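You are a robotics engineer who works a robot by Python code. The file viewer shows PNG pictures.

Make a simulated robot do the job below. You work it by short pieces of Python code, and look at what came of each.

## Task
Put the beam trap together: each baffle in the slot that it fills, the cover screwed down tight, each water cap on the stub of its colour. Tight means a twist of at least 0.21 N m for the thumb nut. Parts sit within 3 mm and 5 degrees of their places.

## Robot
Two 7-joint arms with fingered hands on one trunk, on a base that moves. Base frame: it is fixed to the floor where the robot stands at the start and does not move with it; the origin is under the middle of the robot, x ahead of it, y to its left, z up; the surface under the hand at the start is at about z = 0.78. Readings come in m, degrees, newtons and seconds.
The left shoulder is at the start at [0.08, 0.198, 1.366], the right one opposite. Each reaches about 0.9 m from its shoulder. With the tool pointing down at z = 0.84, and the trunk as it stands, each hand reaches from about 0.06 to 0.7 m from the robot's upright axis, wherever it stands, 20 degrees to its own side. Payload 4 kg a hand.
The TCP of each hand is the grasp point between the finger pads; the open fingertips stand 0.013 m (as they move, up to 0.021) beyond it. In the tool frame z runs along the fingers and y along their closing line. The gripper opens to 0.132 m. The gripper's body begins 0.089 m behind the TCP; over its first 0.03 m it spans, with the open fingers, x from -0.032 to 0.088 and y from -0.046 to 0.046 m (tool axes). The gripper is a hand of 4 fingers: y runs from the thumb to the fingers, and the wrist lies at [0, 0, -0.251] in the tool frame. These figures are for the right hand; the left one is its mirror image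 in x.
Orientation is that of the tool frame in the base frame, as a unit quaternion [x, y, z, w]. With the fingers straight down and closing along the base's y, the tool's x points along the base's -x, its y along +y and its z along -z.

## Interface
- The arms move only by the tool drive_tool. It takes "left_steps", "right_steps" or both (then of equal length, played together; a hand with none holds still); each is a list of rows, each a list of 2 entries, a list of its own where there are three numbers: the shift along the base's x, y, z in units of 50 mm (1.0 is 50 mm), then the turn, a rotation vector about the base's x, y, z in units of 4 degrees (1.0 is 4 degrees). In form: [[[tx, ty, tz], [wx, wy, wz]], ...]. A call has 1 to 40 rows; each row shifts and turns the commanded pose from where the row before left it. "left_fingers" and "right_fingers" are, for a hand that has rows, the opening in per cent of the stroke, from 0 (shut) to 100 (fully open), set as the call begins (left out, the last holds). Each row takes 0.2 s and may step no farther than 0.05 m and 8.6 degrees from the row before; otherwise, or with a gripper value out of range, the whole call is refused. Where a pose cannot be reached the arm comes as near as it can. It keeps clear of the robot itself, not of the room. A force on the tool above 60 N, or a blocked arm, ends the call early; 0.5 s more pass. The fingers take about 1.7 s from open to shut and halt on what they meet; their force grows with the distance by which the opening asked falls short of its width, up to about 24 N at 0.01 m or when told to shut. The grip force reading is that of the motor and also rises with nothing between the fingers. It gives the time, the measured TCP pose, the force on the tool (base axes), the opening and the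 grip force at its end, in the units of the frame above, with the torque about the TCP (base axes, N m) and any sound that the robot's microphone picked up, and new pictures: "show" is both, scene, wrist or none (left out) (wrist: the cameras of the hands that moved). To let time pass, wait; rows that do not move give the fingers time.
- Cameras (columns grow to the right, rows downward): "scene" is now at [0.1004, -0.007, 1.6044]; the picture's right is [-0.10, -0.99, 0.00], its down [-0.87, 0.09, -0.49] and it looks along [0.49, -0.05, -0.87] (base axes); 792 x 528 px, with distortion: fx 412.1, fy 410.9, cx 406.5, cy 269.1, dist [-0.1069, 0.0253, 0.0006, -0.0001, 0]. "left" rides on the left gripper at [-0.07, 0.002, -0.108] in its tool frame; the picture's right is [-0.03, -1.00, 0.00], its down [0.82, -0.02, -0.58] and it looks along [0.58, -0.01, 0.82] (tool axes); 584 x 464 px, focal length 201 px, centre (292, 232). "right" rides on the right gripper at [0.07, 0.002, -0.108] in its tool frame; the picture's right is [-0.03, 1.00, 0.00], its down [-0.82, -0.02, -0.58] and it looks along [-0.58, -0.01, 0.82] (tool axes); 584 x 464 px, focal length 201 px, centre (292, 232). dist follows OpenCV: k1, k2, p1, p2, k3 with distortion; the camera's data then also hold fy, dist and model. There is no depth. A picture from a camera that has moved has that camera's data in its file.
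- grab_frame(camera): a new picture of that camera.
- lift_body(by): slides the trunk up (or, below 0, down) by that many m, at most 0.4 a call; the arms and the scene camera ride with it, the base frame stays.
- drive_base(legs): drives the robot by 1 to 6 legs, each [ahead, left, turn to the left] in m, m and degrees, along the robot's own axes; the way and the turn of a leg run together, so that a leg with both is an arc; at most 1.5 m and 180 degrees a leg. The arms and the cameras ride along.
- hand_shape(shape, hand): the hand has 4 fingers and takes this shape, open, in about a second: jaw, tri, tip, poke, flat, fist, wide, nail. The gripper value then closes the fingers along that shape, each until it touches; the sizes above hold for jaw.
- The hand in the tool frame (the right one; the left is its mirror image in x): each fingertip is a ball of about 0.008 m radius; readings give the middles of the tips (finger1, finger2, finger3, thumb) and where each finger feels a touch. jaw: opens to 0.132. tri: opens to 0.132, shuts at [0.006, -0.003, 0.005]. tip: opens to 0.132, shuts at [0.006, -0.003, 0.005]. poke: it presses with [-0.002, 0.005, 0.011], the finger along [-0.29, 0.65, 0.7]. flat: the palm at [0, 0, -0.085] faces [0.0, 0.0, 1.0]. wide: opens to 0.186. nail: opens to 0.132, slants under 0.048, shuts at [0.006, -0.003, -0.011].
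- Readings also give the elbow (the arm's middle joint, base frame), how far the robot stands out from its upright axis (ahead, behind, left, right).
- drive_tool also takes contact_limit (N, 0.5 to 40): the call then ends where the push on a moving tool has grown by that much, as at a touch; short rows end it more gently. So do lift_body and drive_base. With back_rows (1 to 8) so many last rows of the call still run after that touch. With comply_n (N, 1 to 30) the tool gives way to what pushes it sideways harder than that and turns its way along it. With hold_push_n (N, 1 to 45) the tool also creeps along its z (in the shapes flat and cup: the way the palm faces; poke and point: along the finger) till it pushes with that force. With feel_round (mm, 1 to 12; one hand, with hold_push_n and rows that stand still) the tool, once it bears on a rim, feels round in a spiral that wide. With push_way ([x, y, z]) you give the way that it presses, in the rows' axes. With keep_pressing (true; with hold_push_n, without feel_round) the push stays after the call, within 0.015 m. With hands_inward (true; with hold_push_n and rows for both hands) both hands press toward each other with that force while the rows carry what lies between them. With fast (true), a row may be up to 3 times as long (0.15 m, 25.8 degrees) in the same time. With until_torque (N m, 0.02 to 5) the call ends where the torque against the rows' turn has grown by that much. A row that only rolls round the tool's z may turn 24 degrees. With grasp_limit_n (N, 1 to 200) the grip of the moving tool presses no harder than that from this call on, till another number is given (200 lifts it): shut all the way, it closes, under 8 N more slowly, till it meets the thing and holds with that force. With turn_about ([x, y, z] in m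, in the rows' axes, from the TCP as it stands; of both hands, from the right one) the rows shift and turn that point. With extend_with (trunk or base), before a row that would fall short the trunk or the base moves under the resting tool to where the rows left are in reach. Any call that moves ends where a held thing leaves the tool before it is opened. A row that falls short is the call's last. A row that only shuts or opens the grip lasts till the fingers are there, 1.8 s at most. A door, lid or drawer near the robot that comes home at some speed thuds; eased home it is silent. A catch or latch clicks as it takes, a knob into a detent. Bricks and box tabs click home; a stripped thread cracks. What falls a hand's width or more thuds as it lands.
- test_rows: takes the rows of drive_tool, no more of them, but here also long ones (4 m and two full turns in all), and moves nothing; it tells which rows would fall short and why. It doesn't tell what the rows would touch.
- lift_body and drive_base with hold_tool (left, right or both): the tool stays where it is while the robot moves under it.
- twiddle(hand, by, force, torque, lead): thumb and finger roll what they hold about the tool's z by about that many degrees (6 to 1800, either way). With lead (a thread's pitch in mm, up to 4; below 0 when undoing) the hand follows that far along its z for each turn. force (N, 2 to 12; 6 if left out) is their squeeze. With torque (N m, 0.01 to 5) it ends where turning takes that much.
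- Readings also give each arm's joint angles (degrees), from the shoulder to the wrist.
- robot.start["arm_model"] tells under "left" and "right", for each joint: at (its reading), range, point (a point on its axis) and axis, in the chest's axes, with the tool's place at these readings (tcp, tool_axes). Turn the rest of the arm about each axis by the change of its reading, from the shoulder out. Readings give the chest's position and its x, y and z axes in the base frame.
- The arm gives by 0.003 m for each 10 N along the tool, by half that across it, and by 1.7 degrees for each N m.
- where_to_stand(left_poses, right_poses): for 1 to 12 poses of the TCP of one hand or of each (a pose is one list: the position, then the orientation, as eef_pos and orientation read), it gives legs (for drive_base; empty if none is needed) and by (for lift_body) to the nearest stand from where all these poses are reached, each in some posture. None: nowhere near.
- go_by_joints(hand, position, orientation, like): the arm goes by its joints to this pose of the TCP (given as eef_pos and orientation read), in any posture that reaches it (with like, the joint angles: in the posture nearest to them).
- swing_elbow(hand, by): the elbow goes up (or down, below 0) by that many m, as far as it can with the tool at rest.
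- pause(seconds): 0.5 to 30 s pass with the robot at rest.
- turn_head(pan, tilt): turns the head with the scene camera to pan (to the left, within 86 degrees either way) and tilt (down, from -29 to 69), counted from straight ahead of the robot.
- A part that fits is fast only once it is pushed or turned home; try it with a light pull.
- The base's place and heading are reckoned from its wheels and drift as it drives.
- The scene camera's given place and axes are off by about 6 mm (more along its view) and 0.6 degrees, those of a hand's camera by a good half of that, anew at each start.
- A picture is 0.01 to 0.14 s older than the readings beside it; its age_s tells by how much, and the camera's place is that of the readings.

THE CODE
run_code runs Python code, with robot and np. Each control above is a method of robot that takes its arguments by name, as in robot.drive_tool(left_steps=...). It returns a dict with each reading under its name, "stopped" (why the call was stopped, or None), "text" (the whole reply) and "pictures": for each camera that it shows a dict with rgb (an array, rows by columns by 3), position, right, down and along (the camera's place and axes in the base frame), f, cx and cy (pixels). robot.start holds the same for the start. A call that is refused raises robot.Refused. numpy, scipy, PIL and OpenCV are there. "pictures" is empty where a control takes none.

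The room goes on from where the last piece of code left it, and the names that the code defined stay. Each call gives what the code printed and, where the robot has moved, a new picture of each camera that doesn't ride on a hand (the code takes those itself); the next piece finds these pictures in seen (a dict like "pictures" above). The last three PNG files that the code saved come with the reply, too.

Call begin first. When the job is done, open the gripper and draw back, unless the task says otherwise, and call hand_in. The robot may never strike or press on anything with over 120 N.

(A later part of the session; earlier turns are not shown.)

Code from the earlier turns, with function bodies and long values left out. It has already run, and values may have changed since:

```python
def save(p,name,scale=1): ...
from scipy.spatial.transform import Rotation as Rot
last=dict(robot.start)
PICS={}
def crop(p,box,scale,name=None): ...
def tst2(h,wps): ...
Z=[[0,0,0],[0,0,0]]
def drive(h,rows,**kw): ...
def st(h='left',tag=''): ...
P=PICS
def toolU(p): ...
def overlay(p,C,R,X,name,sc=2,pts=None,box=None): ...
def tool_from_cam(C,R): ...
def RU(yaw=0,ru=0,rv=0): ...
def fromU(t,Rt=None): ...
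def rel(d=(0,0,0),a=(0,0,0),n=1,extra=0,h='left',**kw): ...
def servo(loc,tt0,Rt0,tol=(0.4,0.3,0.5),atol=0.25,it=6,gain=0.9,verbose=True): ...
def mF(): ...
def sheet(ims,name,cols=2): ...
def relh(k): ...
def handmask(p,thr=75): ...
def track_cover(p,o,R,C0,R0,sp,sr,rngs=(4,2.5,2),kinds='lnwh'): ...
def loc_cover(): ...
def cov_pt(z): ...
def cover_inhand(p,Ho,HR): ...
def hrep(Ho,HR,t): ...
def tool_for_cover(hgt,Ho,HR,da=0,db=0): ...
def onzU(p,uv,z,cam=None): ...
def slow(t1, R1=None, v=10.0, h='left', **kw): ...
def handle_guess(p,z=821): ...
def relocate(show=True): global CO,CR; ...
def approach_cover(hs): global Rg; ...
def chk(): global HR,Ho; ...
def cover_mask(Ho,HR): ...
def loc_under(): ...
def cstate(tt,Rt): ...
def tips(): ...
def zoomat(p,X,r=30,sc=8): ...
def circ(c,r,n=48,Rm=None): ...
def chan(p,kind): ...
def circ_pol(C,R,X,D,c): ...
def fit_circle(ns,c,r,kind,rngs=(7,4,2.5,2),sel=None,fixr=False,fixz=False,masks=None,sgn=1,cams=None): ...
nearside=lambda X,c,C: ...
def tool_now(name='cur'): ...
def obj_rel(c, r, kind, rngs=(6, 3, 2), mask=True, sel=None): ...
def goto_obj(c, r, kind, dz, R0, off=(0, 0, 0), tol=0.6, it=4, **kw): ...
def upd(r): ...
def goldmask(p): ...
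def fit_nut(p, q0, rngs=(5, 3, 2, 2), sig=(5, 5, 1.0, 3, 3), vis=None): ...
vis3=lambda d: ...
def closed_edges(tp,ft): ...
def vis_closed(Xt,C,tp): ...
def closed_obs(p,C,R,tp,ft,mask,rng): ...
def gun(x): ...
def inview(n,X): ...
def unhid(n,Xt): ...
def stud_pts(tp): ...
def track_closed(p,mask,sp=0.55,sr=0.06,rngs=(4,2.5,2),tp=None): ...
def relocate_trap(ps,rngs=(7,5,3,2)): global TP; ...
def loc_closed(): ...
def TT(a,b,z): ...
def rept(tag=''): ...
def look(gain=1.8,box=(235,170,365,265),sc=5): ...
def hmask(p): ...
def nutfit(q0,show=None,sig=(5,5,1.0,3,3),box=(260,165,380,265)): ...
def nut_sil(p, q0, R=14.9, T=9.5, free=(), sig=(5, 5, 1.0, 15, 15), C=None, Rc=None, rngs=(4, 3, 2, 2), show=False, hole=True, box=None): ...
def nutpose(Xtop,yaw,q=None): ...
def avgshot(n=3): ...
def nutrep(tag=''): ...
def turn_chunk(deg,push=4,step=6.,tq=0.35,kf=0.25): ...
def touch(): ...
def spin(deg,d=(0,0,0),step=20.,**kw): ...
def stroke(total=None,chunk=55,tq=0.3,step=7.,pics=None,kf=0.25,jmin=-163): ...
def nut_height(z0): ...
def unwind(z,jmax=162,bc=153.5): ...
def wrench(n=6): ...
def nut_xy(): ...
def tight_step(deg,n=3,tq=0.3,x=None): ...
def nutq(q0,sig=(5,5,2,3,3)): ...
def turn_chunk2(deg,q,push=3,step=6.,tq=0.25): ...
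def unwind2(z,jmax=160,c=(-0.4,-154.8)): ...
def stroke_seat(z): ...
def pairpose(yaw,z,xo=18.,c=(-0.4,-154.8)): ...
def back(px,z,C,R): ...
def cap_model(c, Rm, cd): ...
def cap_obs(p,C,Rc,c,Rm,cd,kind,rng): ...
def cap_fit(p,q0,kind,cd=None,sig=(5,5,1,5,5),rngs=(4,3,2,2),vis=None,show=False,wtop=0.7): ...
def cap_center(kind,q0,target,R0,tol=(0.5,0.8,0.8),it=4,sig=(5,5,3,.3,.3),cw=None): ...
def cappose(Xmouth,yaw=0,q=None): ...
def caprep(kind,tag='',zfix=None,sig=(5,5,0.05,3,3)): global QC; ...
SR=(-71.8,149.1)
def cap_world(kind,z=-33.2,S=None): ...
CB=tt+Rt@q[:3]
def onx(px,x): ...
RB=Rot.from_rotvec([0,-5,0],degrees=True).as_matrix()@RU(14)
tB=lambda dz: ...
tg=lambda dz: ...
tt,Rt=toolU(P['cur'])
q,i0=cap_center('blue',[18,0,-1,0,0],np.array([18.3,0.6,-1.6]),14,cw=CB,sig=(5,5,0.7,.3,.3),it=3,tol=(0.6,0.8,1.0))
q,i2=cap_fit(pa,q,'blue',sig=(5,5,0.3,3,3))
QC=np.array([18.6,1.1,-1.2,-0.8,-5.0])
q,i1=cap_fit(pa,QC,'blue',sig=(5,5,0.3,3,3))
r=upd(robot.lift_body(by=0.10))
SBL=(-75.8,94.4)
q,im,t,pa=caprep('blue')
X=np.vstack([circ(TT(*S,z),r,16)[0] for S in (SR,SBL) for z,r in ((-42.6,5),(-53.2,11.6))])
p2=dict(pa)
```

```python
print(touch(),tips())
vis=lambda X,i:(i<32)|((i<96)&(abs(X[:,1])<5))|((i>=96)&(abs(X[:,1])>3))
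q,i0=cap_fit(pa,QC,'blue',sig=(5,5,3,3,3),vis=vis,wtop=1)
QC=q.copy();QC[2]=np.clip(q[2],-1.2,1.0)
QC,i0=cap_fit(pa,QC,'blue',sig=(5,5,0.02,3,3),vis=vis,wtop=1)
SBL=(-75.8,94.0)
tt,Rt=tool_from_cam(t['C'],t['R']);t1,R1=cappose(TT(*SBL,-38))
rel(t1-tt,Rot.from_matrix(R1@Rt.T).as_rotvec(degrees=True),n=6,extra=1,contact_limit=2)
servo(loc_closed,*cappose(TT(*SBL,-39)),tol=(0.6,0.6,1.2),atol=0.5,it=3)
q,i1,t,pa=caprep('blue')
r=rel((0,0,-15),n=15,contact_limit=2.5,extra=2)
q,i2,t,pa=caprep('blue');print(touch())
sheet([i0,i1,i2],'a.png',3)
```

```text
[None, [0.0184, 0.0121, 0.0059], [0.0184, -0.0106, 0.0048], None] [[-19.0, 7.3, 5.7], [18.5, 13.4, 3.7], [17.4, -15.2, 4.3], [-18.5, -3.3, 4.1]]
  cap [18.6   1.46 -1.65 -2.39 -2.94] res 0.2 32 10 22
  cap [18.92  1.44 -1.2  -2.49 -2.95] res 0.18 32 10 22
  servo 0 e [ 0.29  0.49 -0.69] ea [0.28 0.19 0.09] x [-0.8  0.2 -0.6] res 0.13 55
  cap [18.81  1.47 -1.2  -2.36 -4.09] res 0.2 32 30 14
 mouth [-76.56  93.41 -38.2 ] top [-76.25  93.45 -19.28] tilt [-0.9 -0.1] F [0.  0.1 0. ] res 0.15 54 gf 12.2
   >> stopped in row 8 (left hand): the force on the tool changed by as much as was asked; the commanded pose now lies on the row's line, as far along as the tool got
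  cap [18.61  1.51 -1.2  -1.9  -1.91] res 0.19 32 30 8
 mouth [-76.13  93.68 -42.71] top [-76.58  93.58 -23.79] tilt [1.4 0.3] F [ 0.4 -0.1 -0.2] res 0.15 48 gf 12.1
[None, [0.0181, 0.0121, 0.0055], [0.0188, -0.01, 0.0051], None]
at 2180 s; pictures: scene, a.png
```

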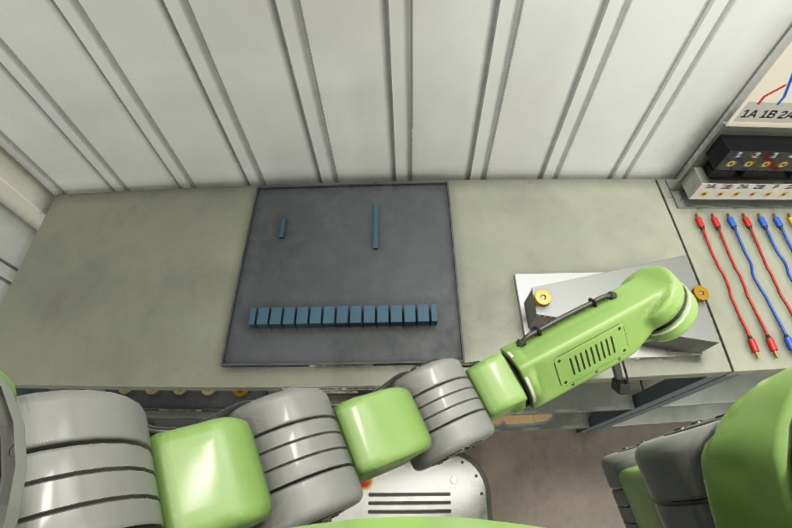

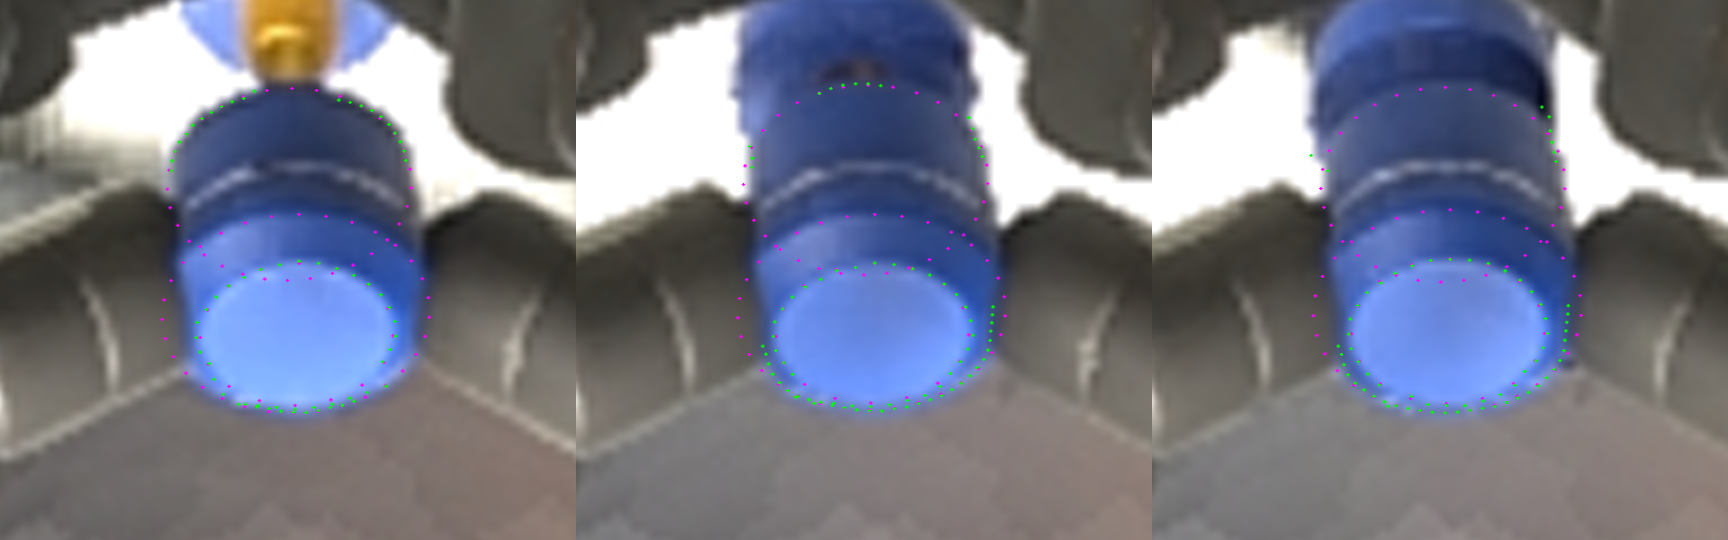

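```python
r=rel((0.8,0.3,0),n=2,extra=10,hold_push_n=3.5,push_way=[0,0,-1]);print('in call',np.round(mF(),1))
q,i1,t,pa=caprep('blue',sig=(0.5,5,1,3,3));print(touch())
r=drive('left',[Z]*8,hold_push_n=4,push_way=[0,0,-1]);print('in call',np.round(mF(),1))
q,i2,t,pa=caprep('blue',sig=(0.5,5,1,3,3));print(touch())
sheet([i1,i2],'a.png')
```

```text
in call [ 1.1 -0.9  1.1]
  cap [18.56  1.94 -1.2  -0.91  2.35] res 0.18 32 30 10
 mouth [-73.41  93.81 -52.22] top [-75.28  93.41 -33.39] tilt [5.7 1.2] F [ 1.6 -2.4  2.2] res 0.15 42 gf 11.5
[None, [0.0181, 0.0124, 0.0061], [0.0183, -0.009, 0.0055], None]
in call [ 2.4 -0.8  3.2]
  cap [18.86  1.88 -1.78  0.   -2.75] res 0.21 31 30 7
 mouth [-74.47  94.26 -52.67] top [-74.7   93.59 -33.76] tilt [0.7 2. ] F [ 2.6 -1.4  4.1] res 0.11 43 gf 11.9
[None, [0.0175, 0.0124, 0.006], [0.0187, -0.0086, 0.0051], None]
at 2187 s; pictures: scene, a.png
```

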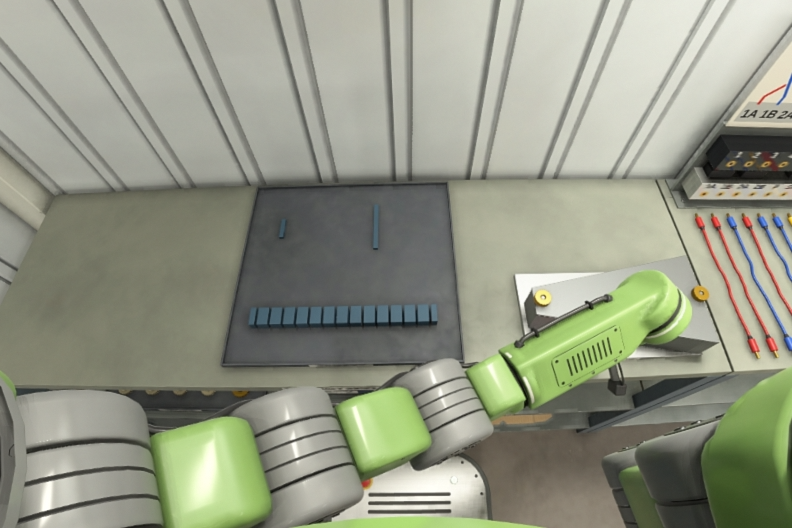

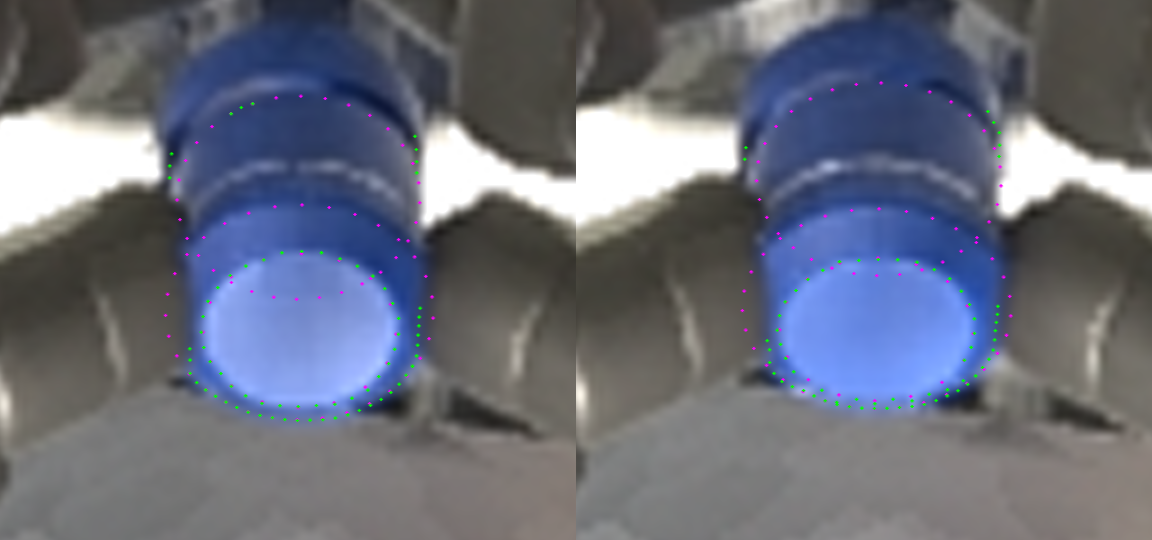

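```python
r=rel((0.9,-0.5,0),n=2,extra=8,hold_push_n=7,push_way=[0,0,-1]);print('in call',np.round(mF(),1))
q,i1,t,pa=caprep('blue',sig=(0.5,5,1,3,3));print(touch())
r=rel((0,0,2),n=2,extra=2);print('eased',np.round(mF(),1))
r=drive('left',[Z]*8,fingers=28);print('opened')
rept();print(touch())
q,i2,tt,Rt=cap_world('blue')
sheet([i1,i2],'a.png')
```

```text
in call [0.4 0.8 6.6]
  cap [18.95  1.02 -2.02 -0.82 -3.3 ] res 0.26 32 31 7
 mouth [-74.23  94.54 -53.11] top [-74.31  94.14 -34.2 ] tilt [0.2 1.2] F [0.2 0.4 6.5] res 0.06 41 gf 12.3
[None, [0.0179, 0.0122, 0.0063], [0.019, -0.0092, 0.0049], None]
eased [0.7 1.3 5.2]
   >> heard: snap
opened
 abz [-93.24  94.14 -37.22] ang [ 2.2  -3.21 -0.06] F [-0.2  0.2 -0.1] M [-0.02  0.   -0.02] gf 0.0 res 0.1 36
[None, None, None, None]
  cap [18.14  0.83 -2.88 -2.18 -3.21] res 0.16 32 34 0
  top [-75.33  93.3  -33.32] TCP [-93.3  94.3 -37.2] F [-0.2  0.3 -0.1]
at 2196 s; pictures: scene, a.png
```

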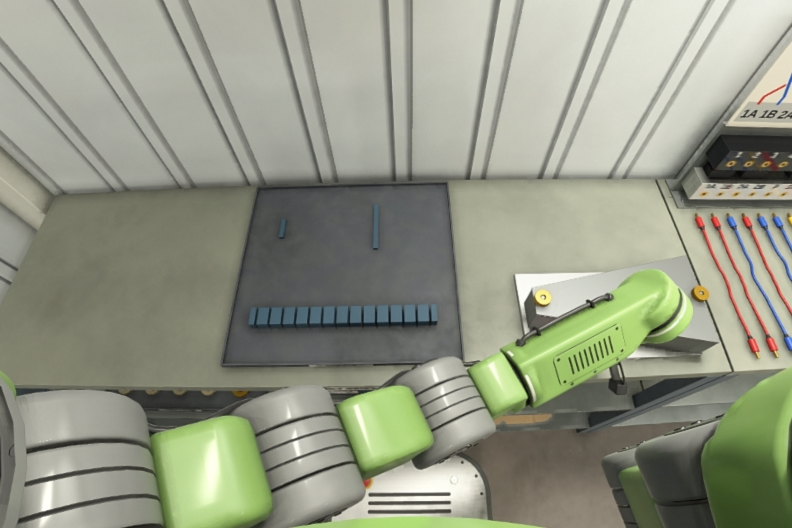

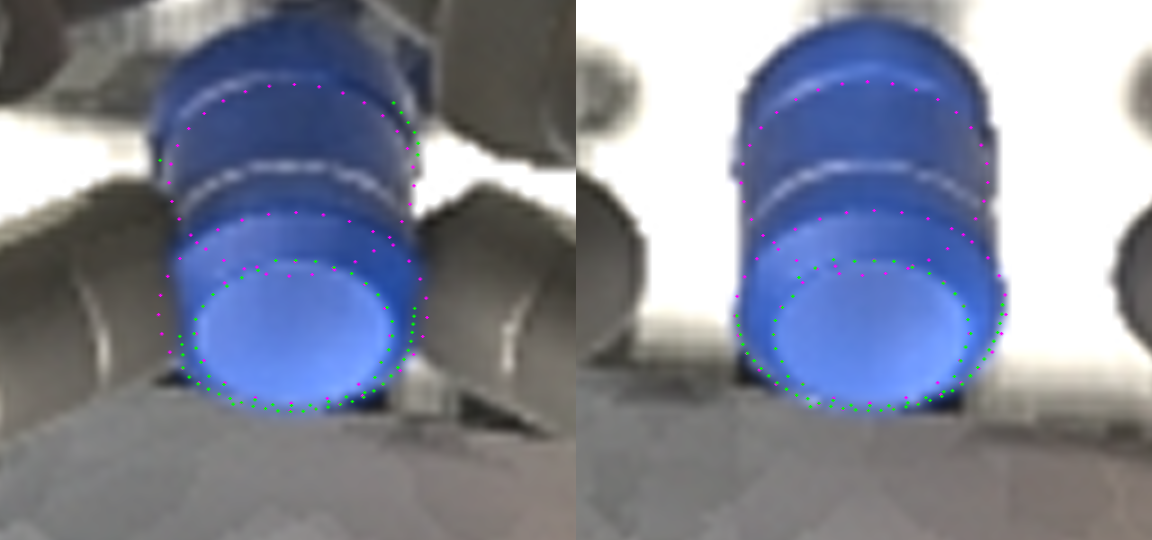

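```python
r=drive('left',[Z]*8,fingers=0,grasp_limit_n=12)
QC=q.copy();ims=[]
q,im,t,pa=caprep('blue',sig=(0.3,5,2,.5,.5));ims.append(im);print(touch())
for k in range(4):
    if mF()[2]<-2.0: break
    r=rel((0,0,1.0),n=2,extra=2,contact_limit=4)
    q,im,t,pa=caprep('blue',sig=(0.3,5,2,.5,.5));ims.append(im)
r=rel((0,0,-2.5),n=3,extra=2,contact_limit=10);rept()
r=drive('left',[Z]*8,fingers=28);rept();print(touch())
r=rel((-4,0,28),n=6,contact_limit=3)
slow(TT(-125,110,-8),RU(0,0,-10),v=10,contact_limit=3)
slow(TT(-135,122,-36),RU(0,0,-10),v=8,contact_limit=3)
r=drive('left',[Z]*5,fingers=80)
pa=avgshot(4);PICS['F1']=pa
p2=dict(pa);p2['rgb']=np.clip(pa['rgb']*1.25,0,255)
crop(p2,(215,220,365,320),9,'b.png');sheet(ims,'a.png',2)
```

```text
cap [18.23  0.89 -3.18 -2.35 -3.23] res 0.15 31 34 4
 mouth [-75.12  93.25 -52.27] top [-75.1   93.3  -33.35] tilt [-0.  -0.1] F [ 0.1  0.1 -1.1] res 0.1 41 gf 12.1
[None, [0.0181, 0.0117, 0.0056], [0.0192, -0.0096, 0.0052], None]
  cap [18.19  1.24 -3.37 -2.24 -3.35] res 0.18 32 34 3
 mouth [-75.17  93.22 -52.23] top [-75.12  93.24 -33.31] tilt [-0.1 -0. ] F [ 0.4 -1.8 -0.9] res 0.11 42 gf 11.5
  cap [18.16  1.04 -2.98 -2.19 -3.3 ] res 0.18 32 34 4
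 mouth [-75.13  93.37 -52.31] top [-75.08  93.36 -33.38] tilt [-0.1  0. ] F [ 0.3 -0.8 -2.2] res 0.11 42 gf 12.5
 abz [-93.25  94.67 -38.06] ang [ 2.16 -3.29 -0.02] F [ 0.9 -2.3  0.5] M [-0.05 -0.02  0.02] gf 11.8 res 0.12 42
 abz [-93.35  95.36 -38.51] ang [ 2.2  -3.22  0.  ] F [-0.2 -0.1  0.2] M [ 0.05  0.02 -0.05] gf 0.0 res 0.13 38
[None, None, None, None]
at 2218 s; pictures: scene, b.png, a.png
```

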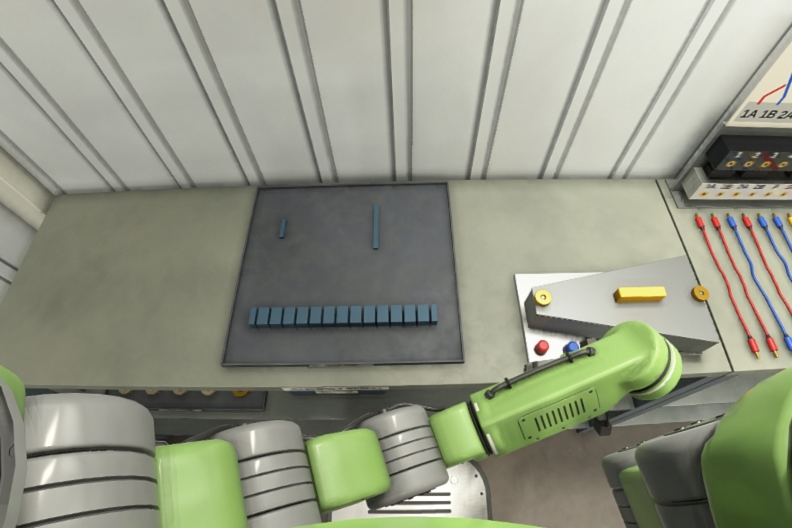

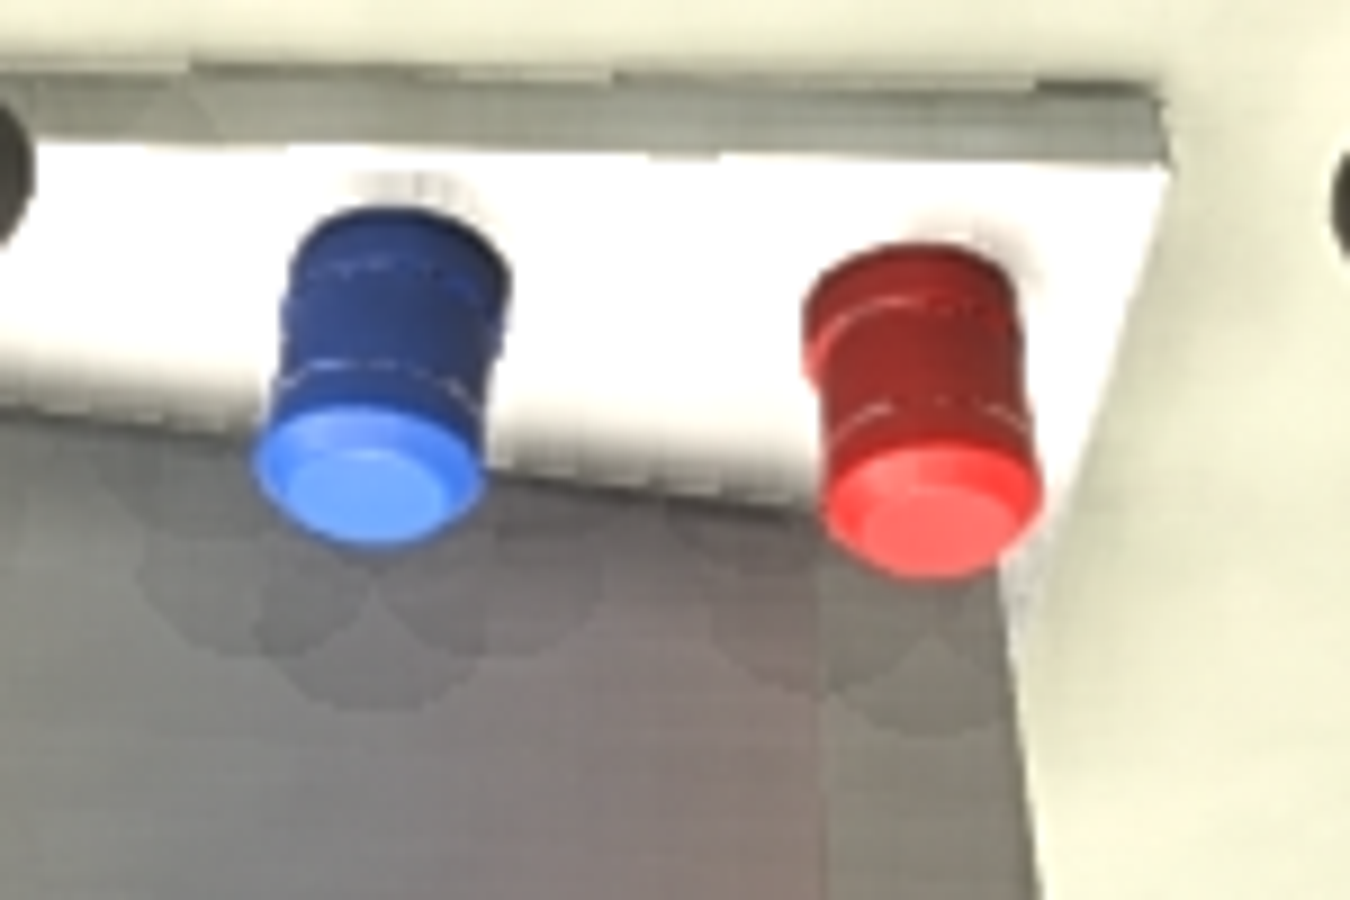

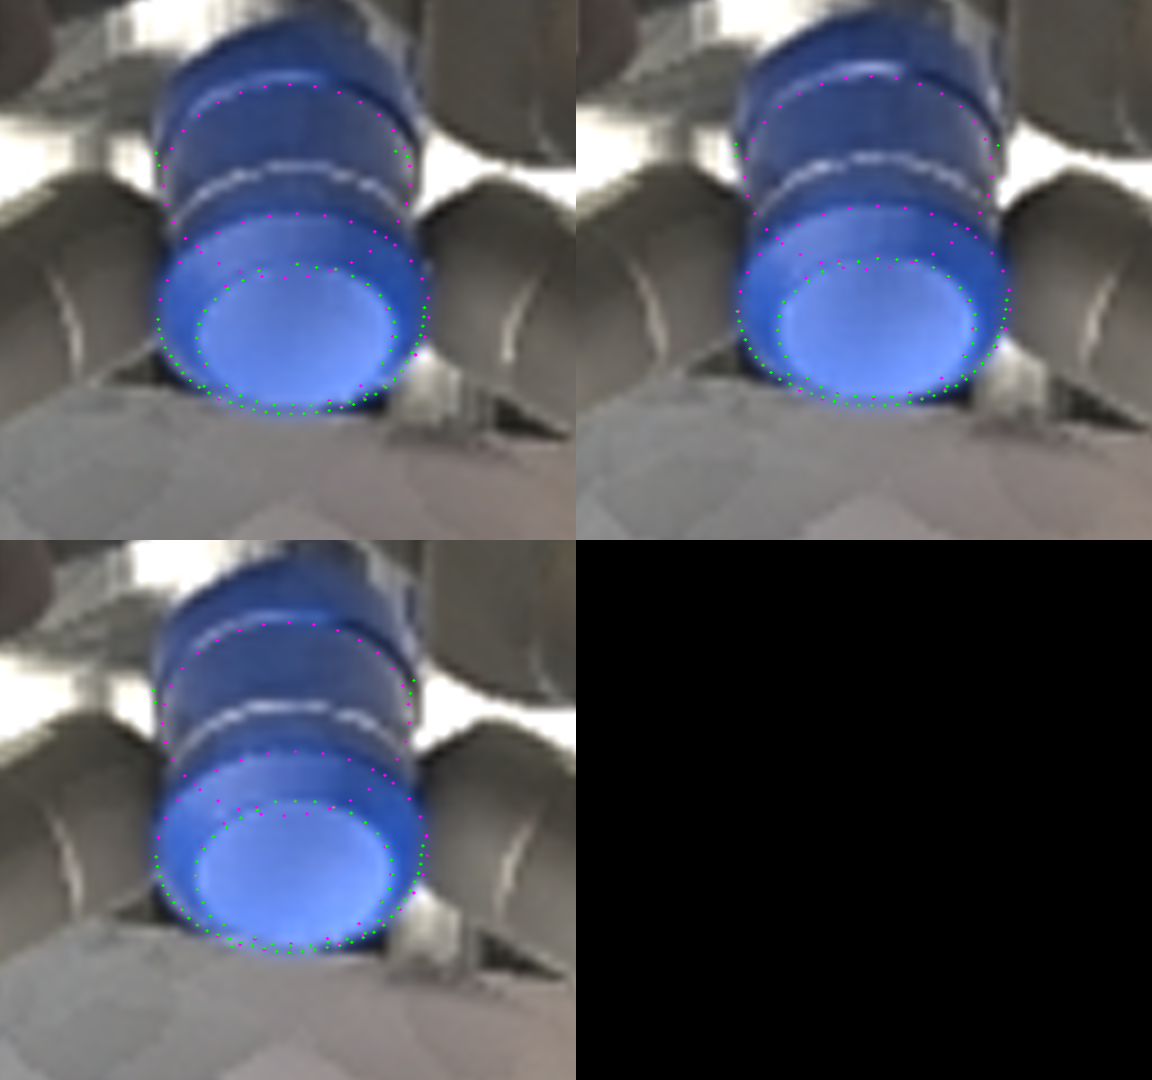

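```python
slow(TT(-140,122,20),RU(0,0,-10),v=10,contact_limit=3)
r=drive('left',[Z]*3,fingers=100)
print(tst2('left',[fromU(TT(-150,70,25),RU(-35,0,-10))]))
slow(TT(-150,70,25),RU(-35,0,-10),v=12,contact_limit=3)
pa=avgshot(3);save(pa,'a.png',2)
slow([380,-200,960],RU(0),v=25)
slow([420,150,980],RU(0),v=35)
r=upd(robot.turn_head(pan=-22,tilt=55));st();st('right')
upd(robot.pause(seconds=3))
p=robot.grab_frame(camera='scene')['pictures']['scene'];save(p,'b.png',2)
save(robot.start['pictures']['scene'],'c.png',1.5) if 'scene' in robot.start.get('pictures',{}) else print(list(PICS)[:5])
```

```text
2 every row is in reach
   >> left hand out of reach, approached as far as the arm can: row 6 (row 6: joint 3, 6 at its end (1 is at the shoulder); short by 0.011 m and 0.0 degrees)
 left t 2230.4 uvz [395.  -67.8 967.6] rot [-0.13 -0.1  -0.09] F [-0.7  0.1  0.2] M [ 0.01 -0.03  0.02] gap 0.1322 gf 0.0 stop None
 right t 2230.4 uvz [ 255.4 -684.7  891. ] rot [ -0.19  -0.31 159.25] F [ 0.   0.  -0.6] M [ 0.01 -0.02  0.  ] gap 0.1321 gf 0.2 stop None
at 2233 s; pictures: scene, a.png, b.png, c.png
```

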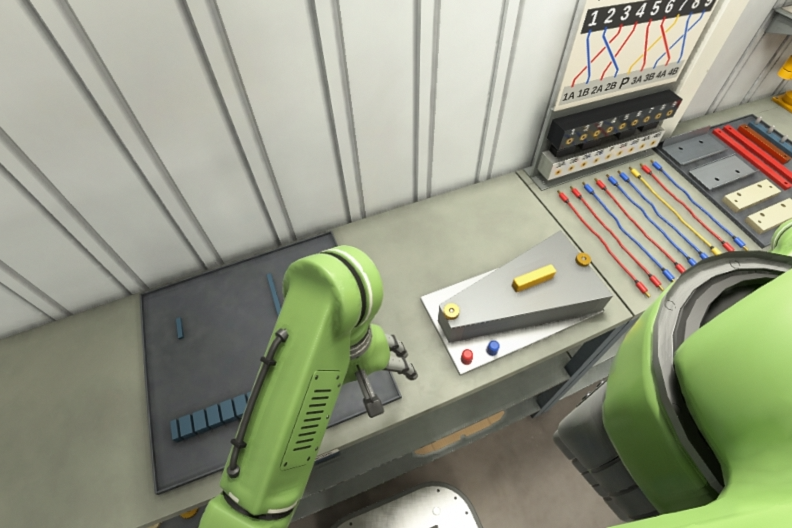

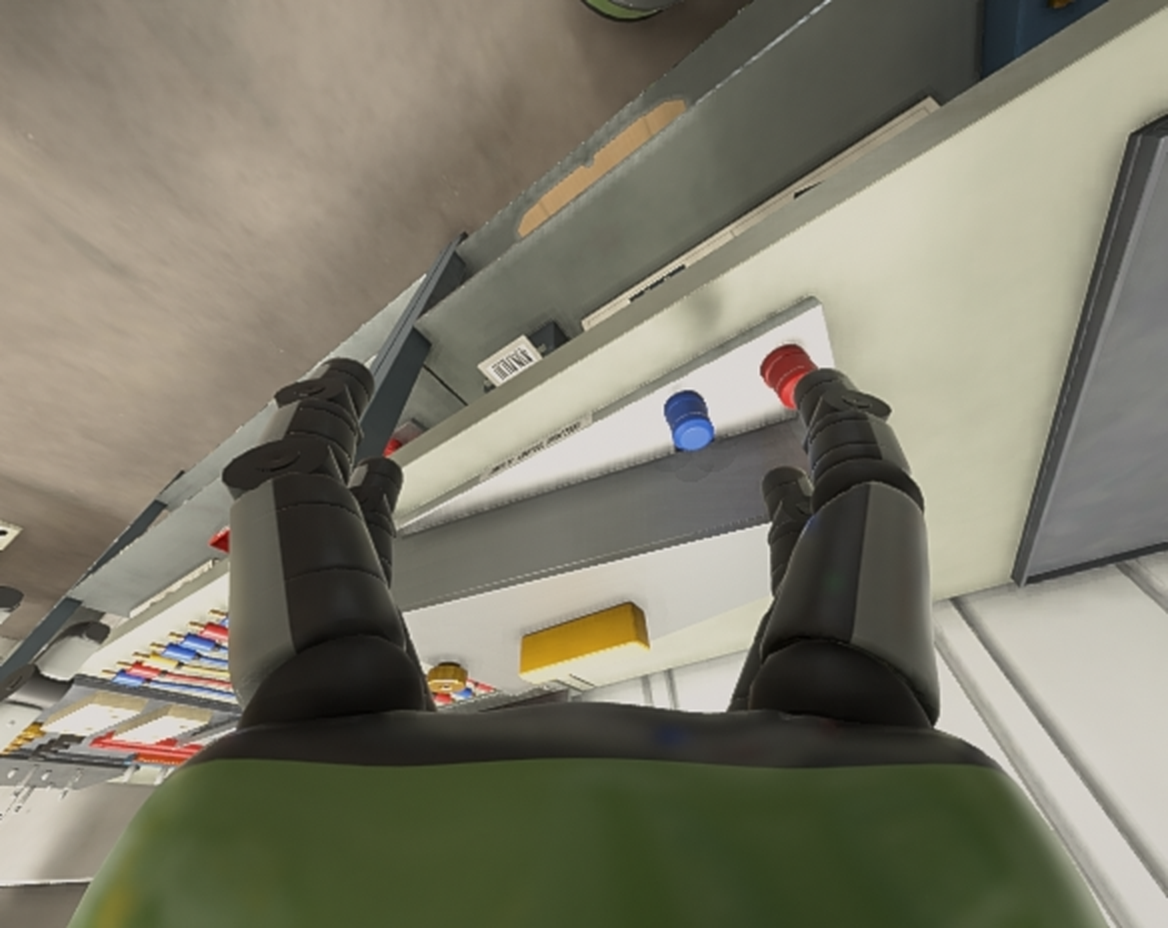

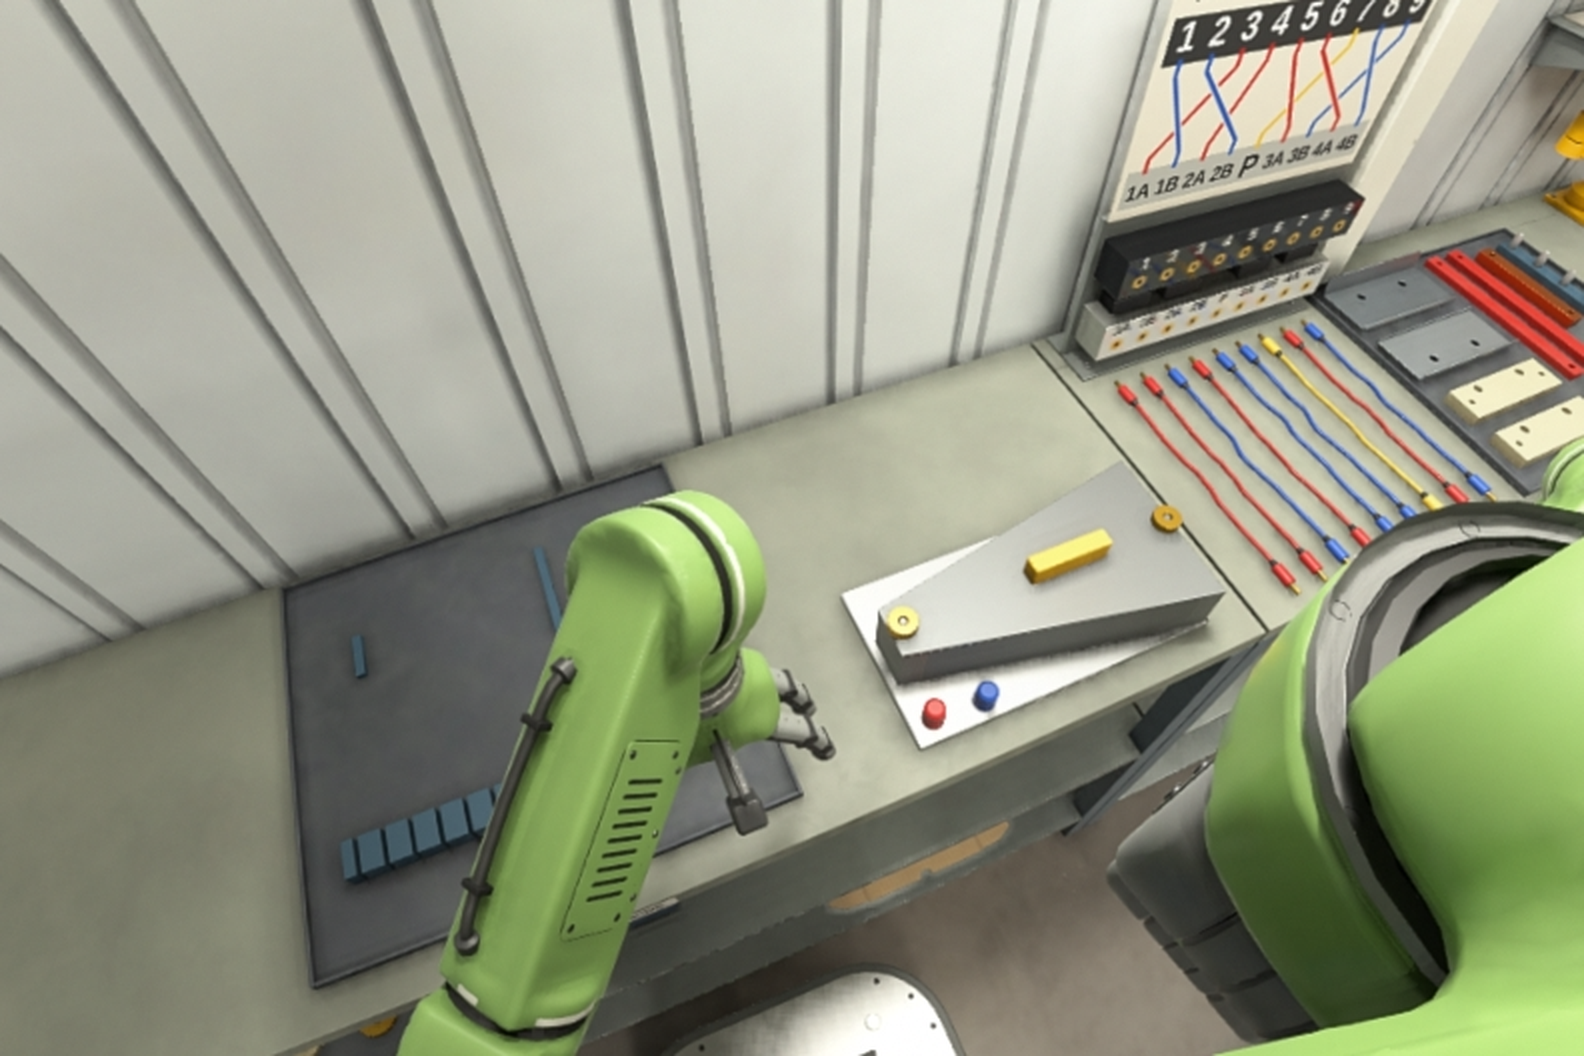

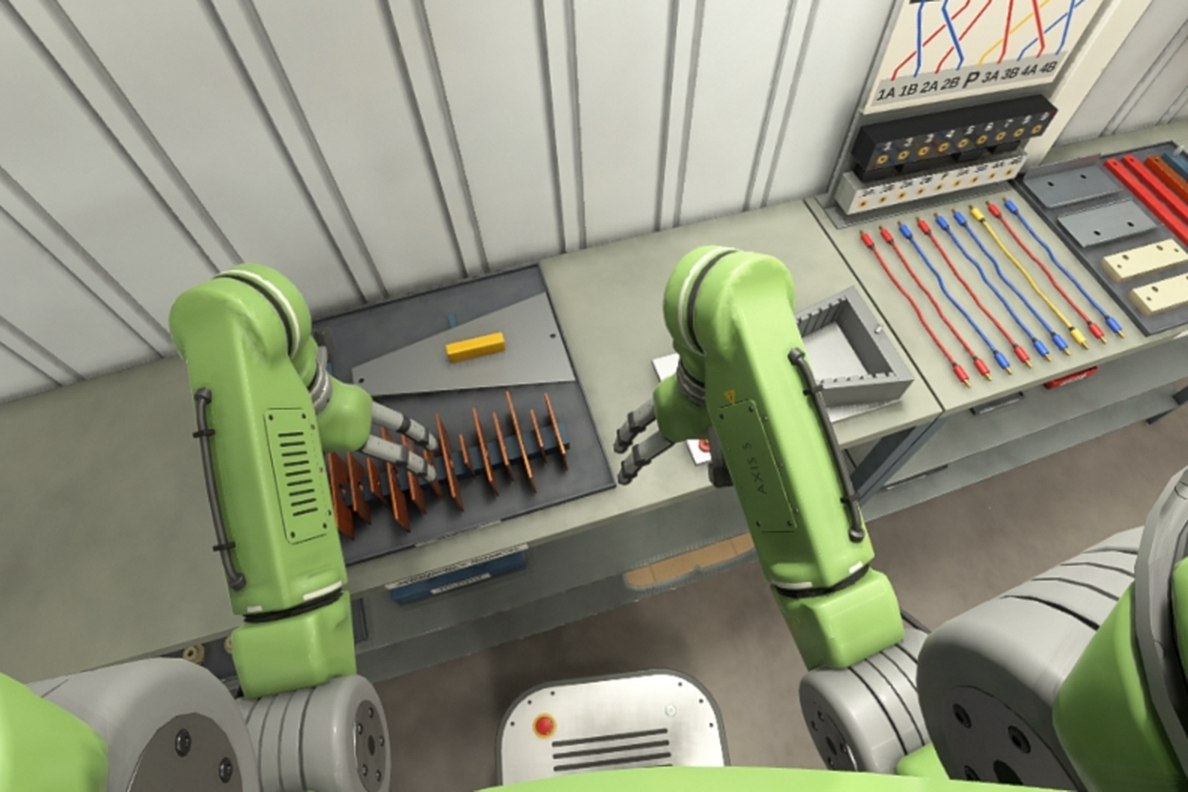

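Request:
hand_in()

```text
Handed in.
```

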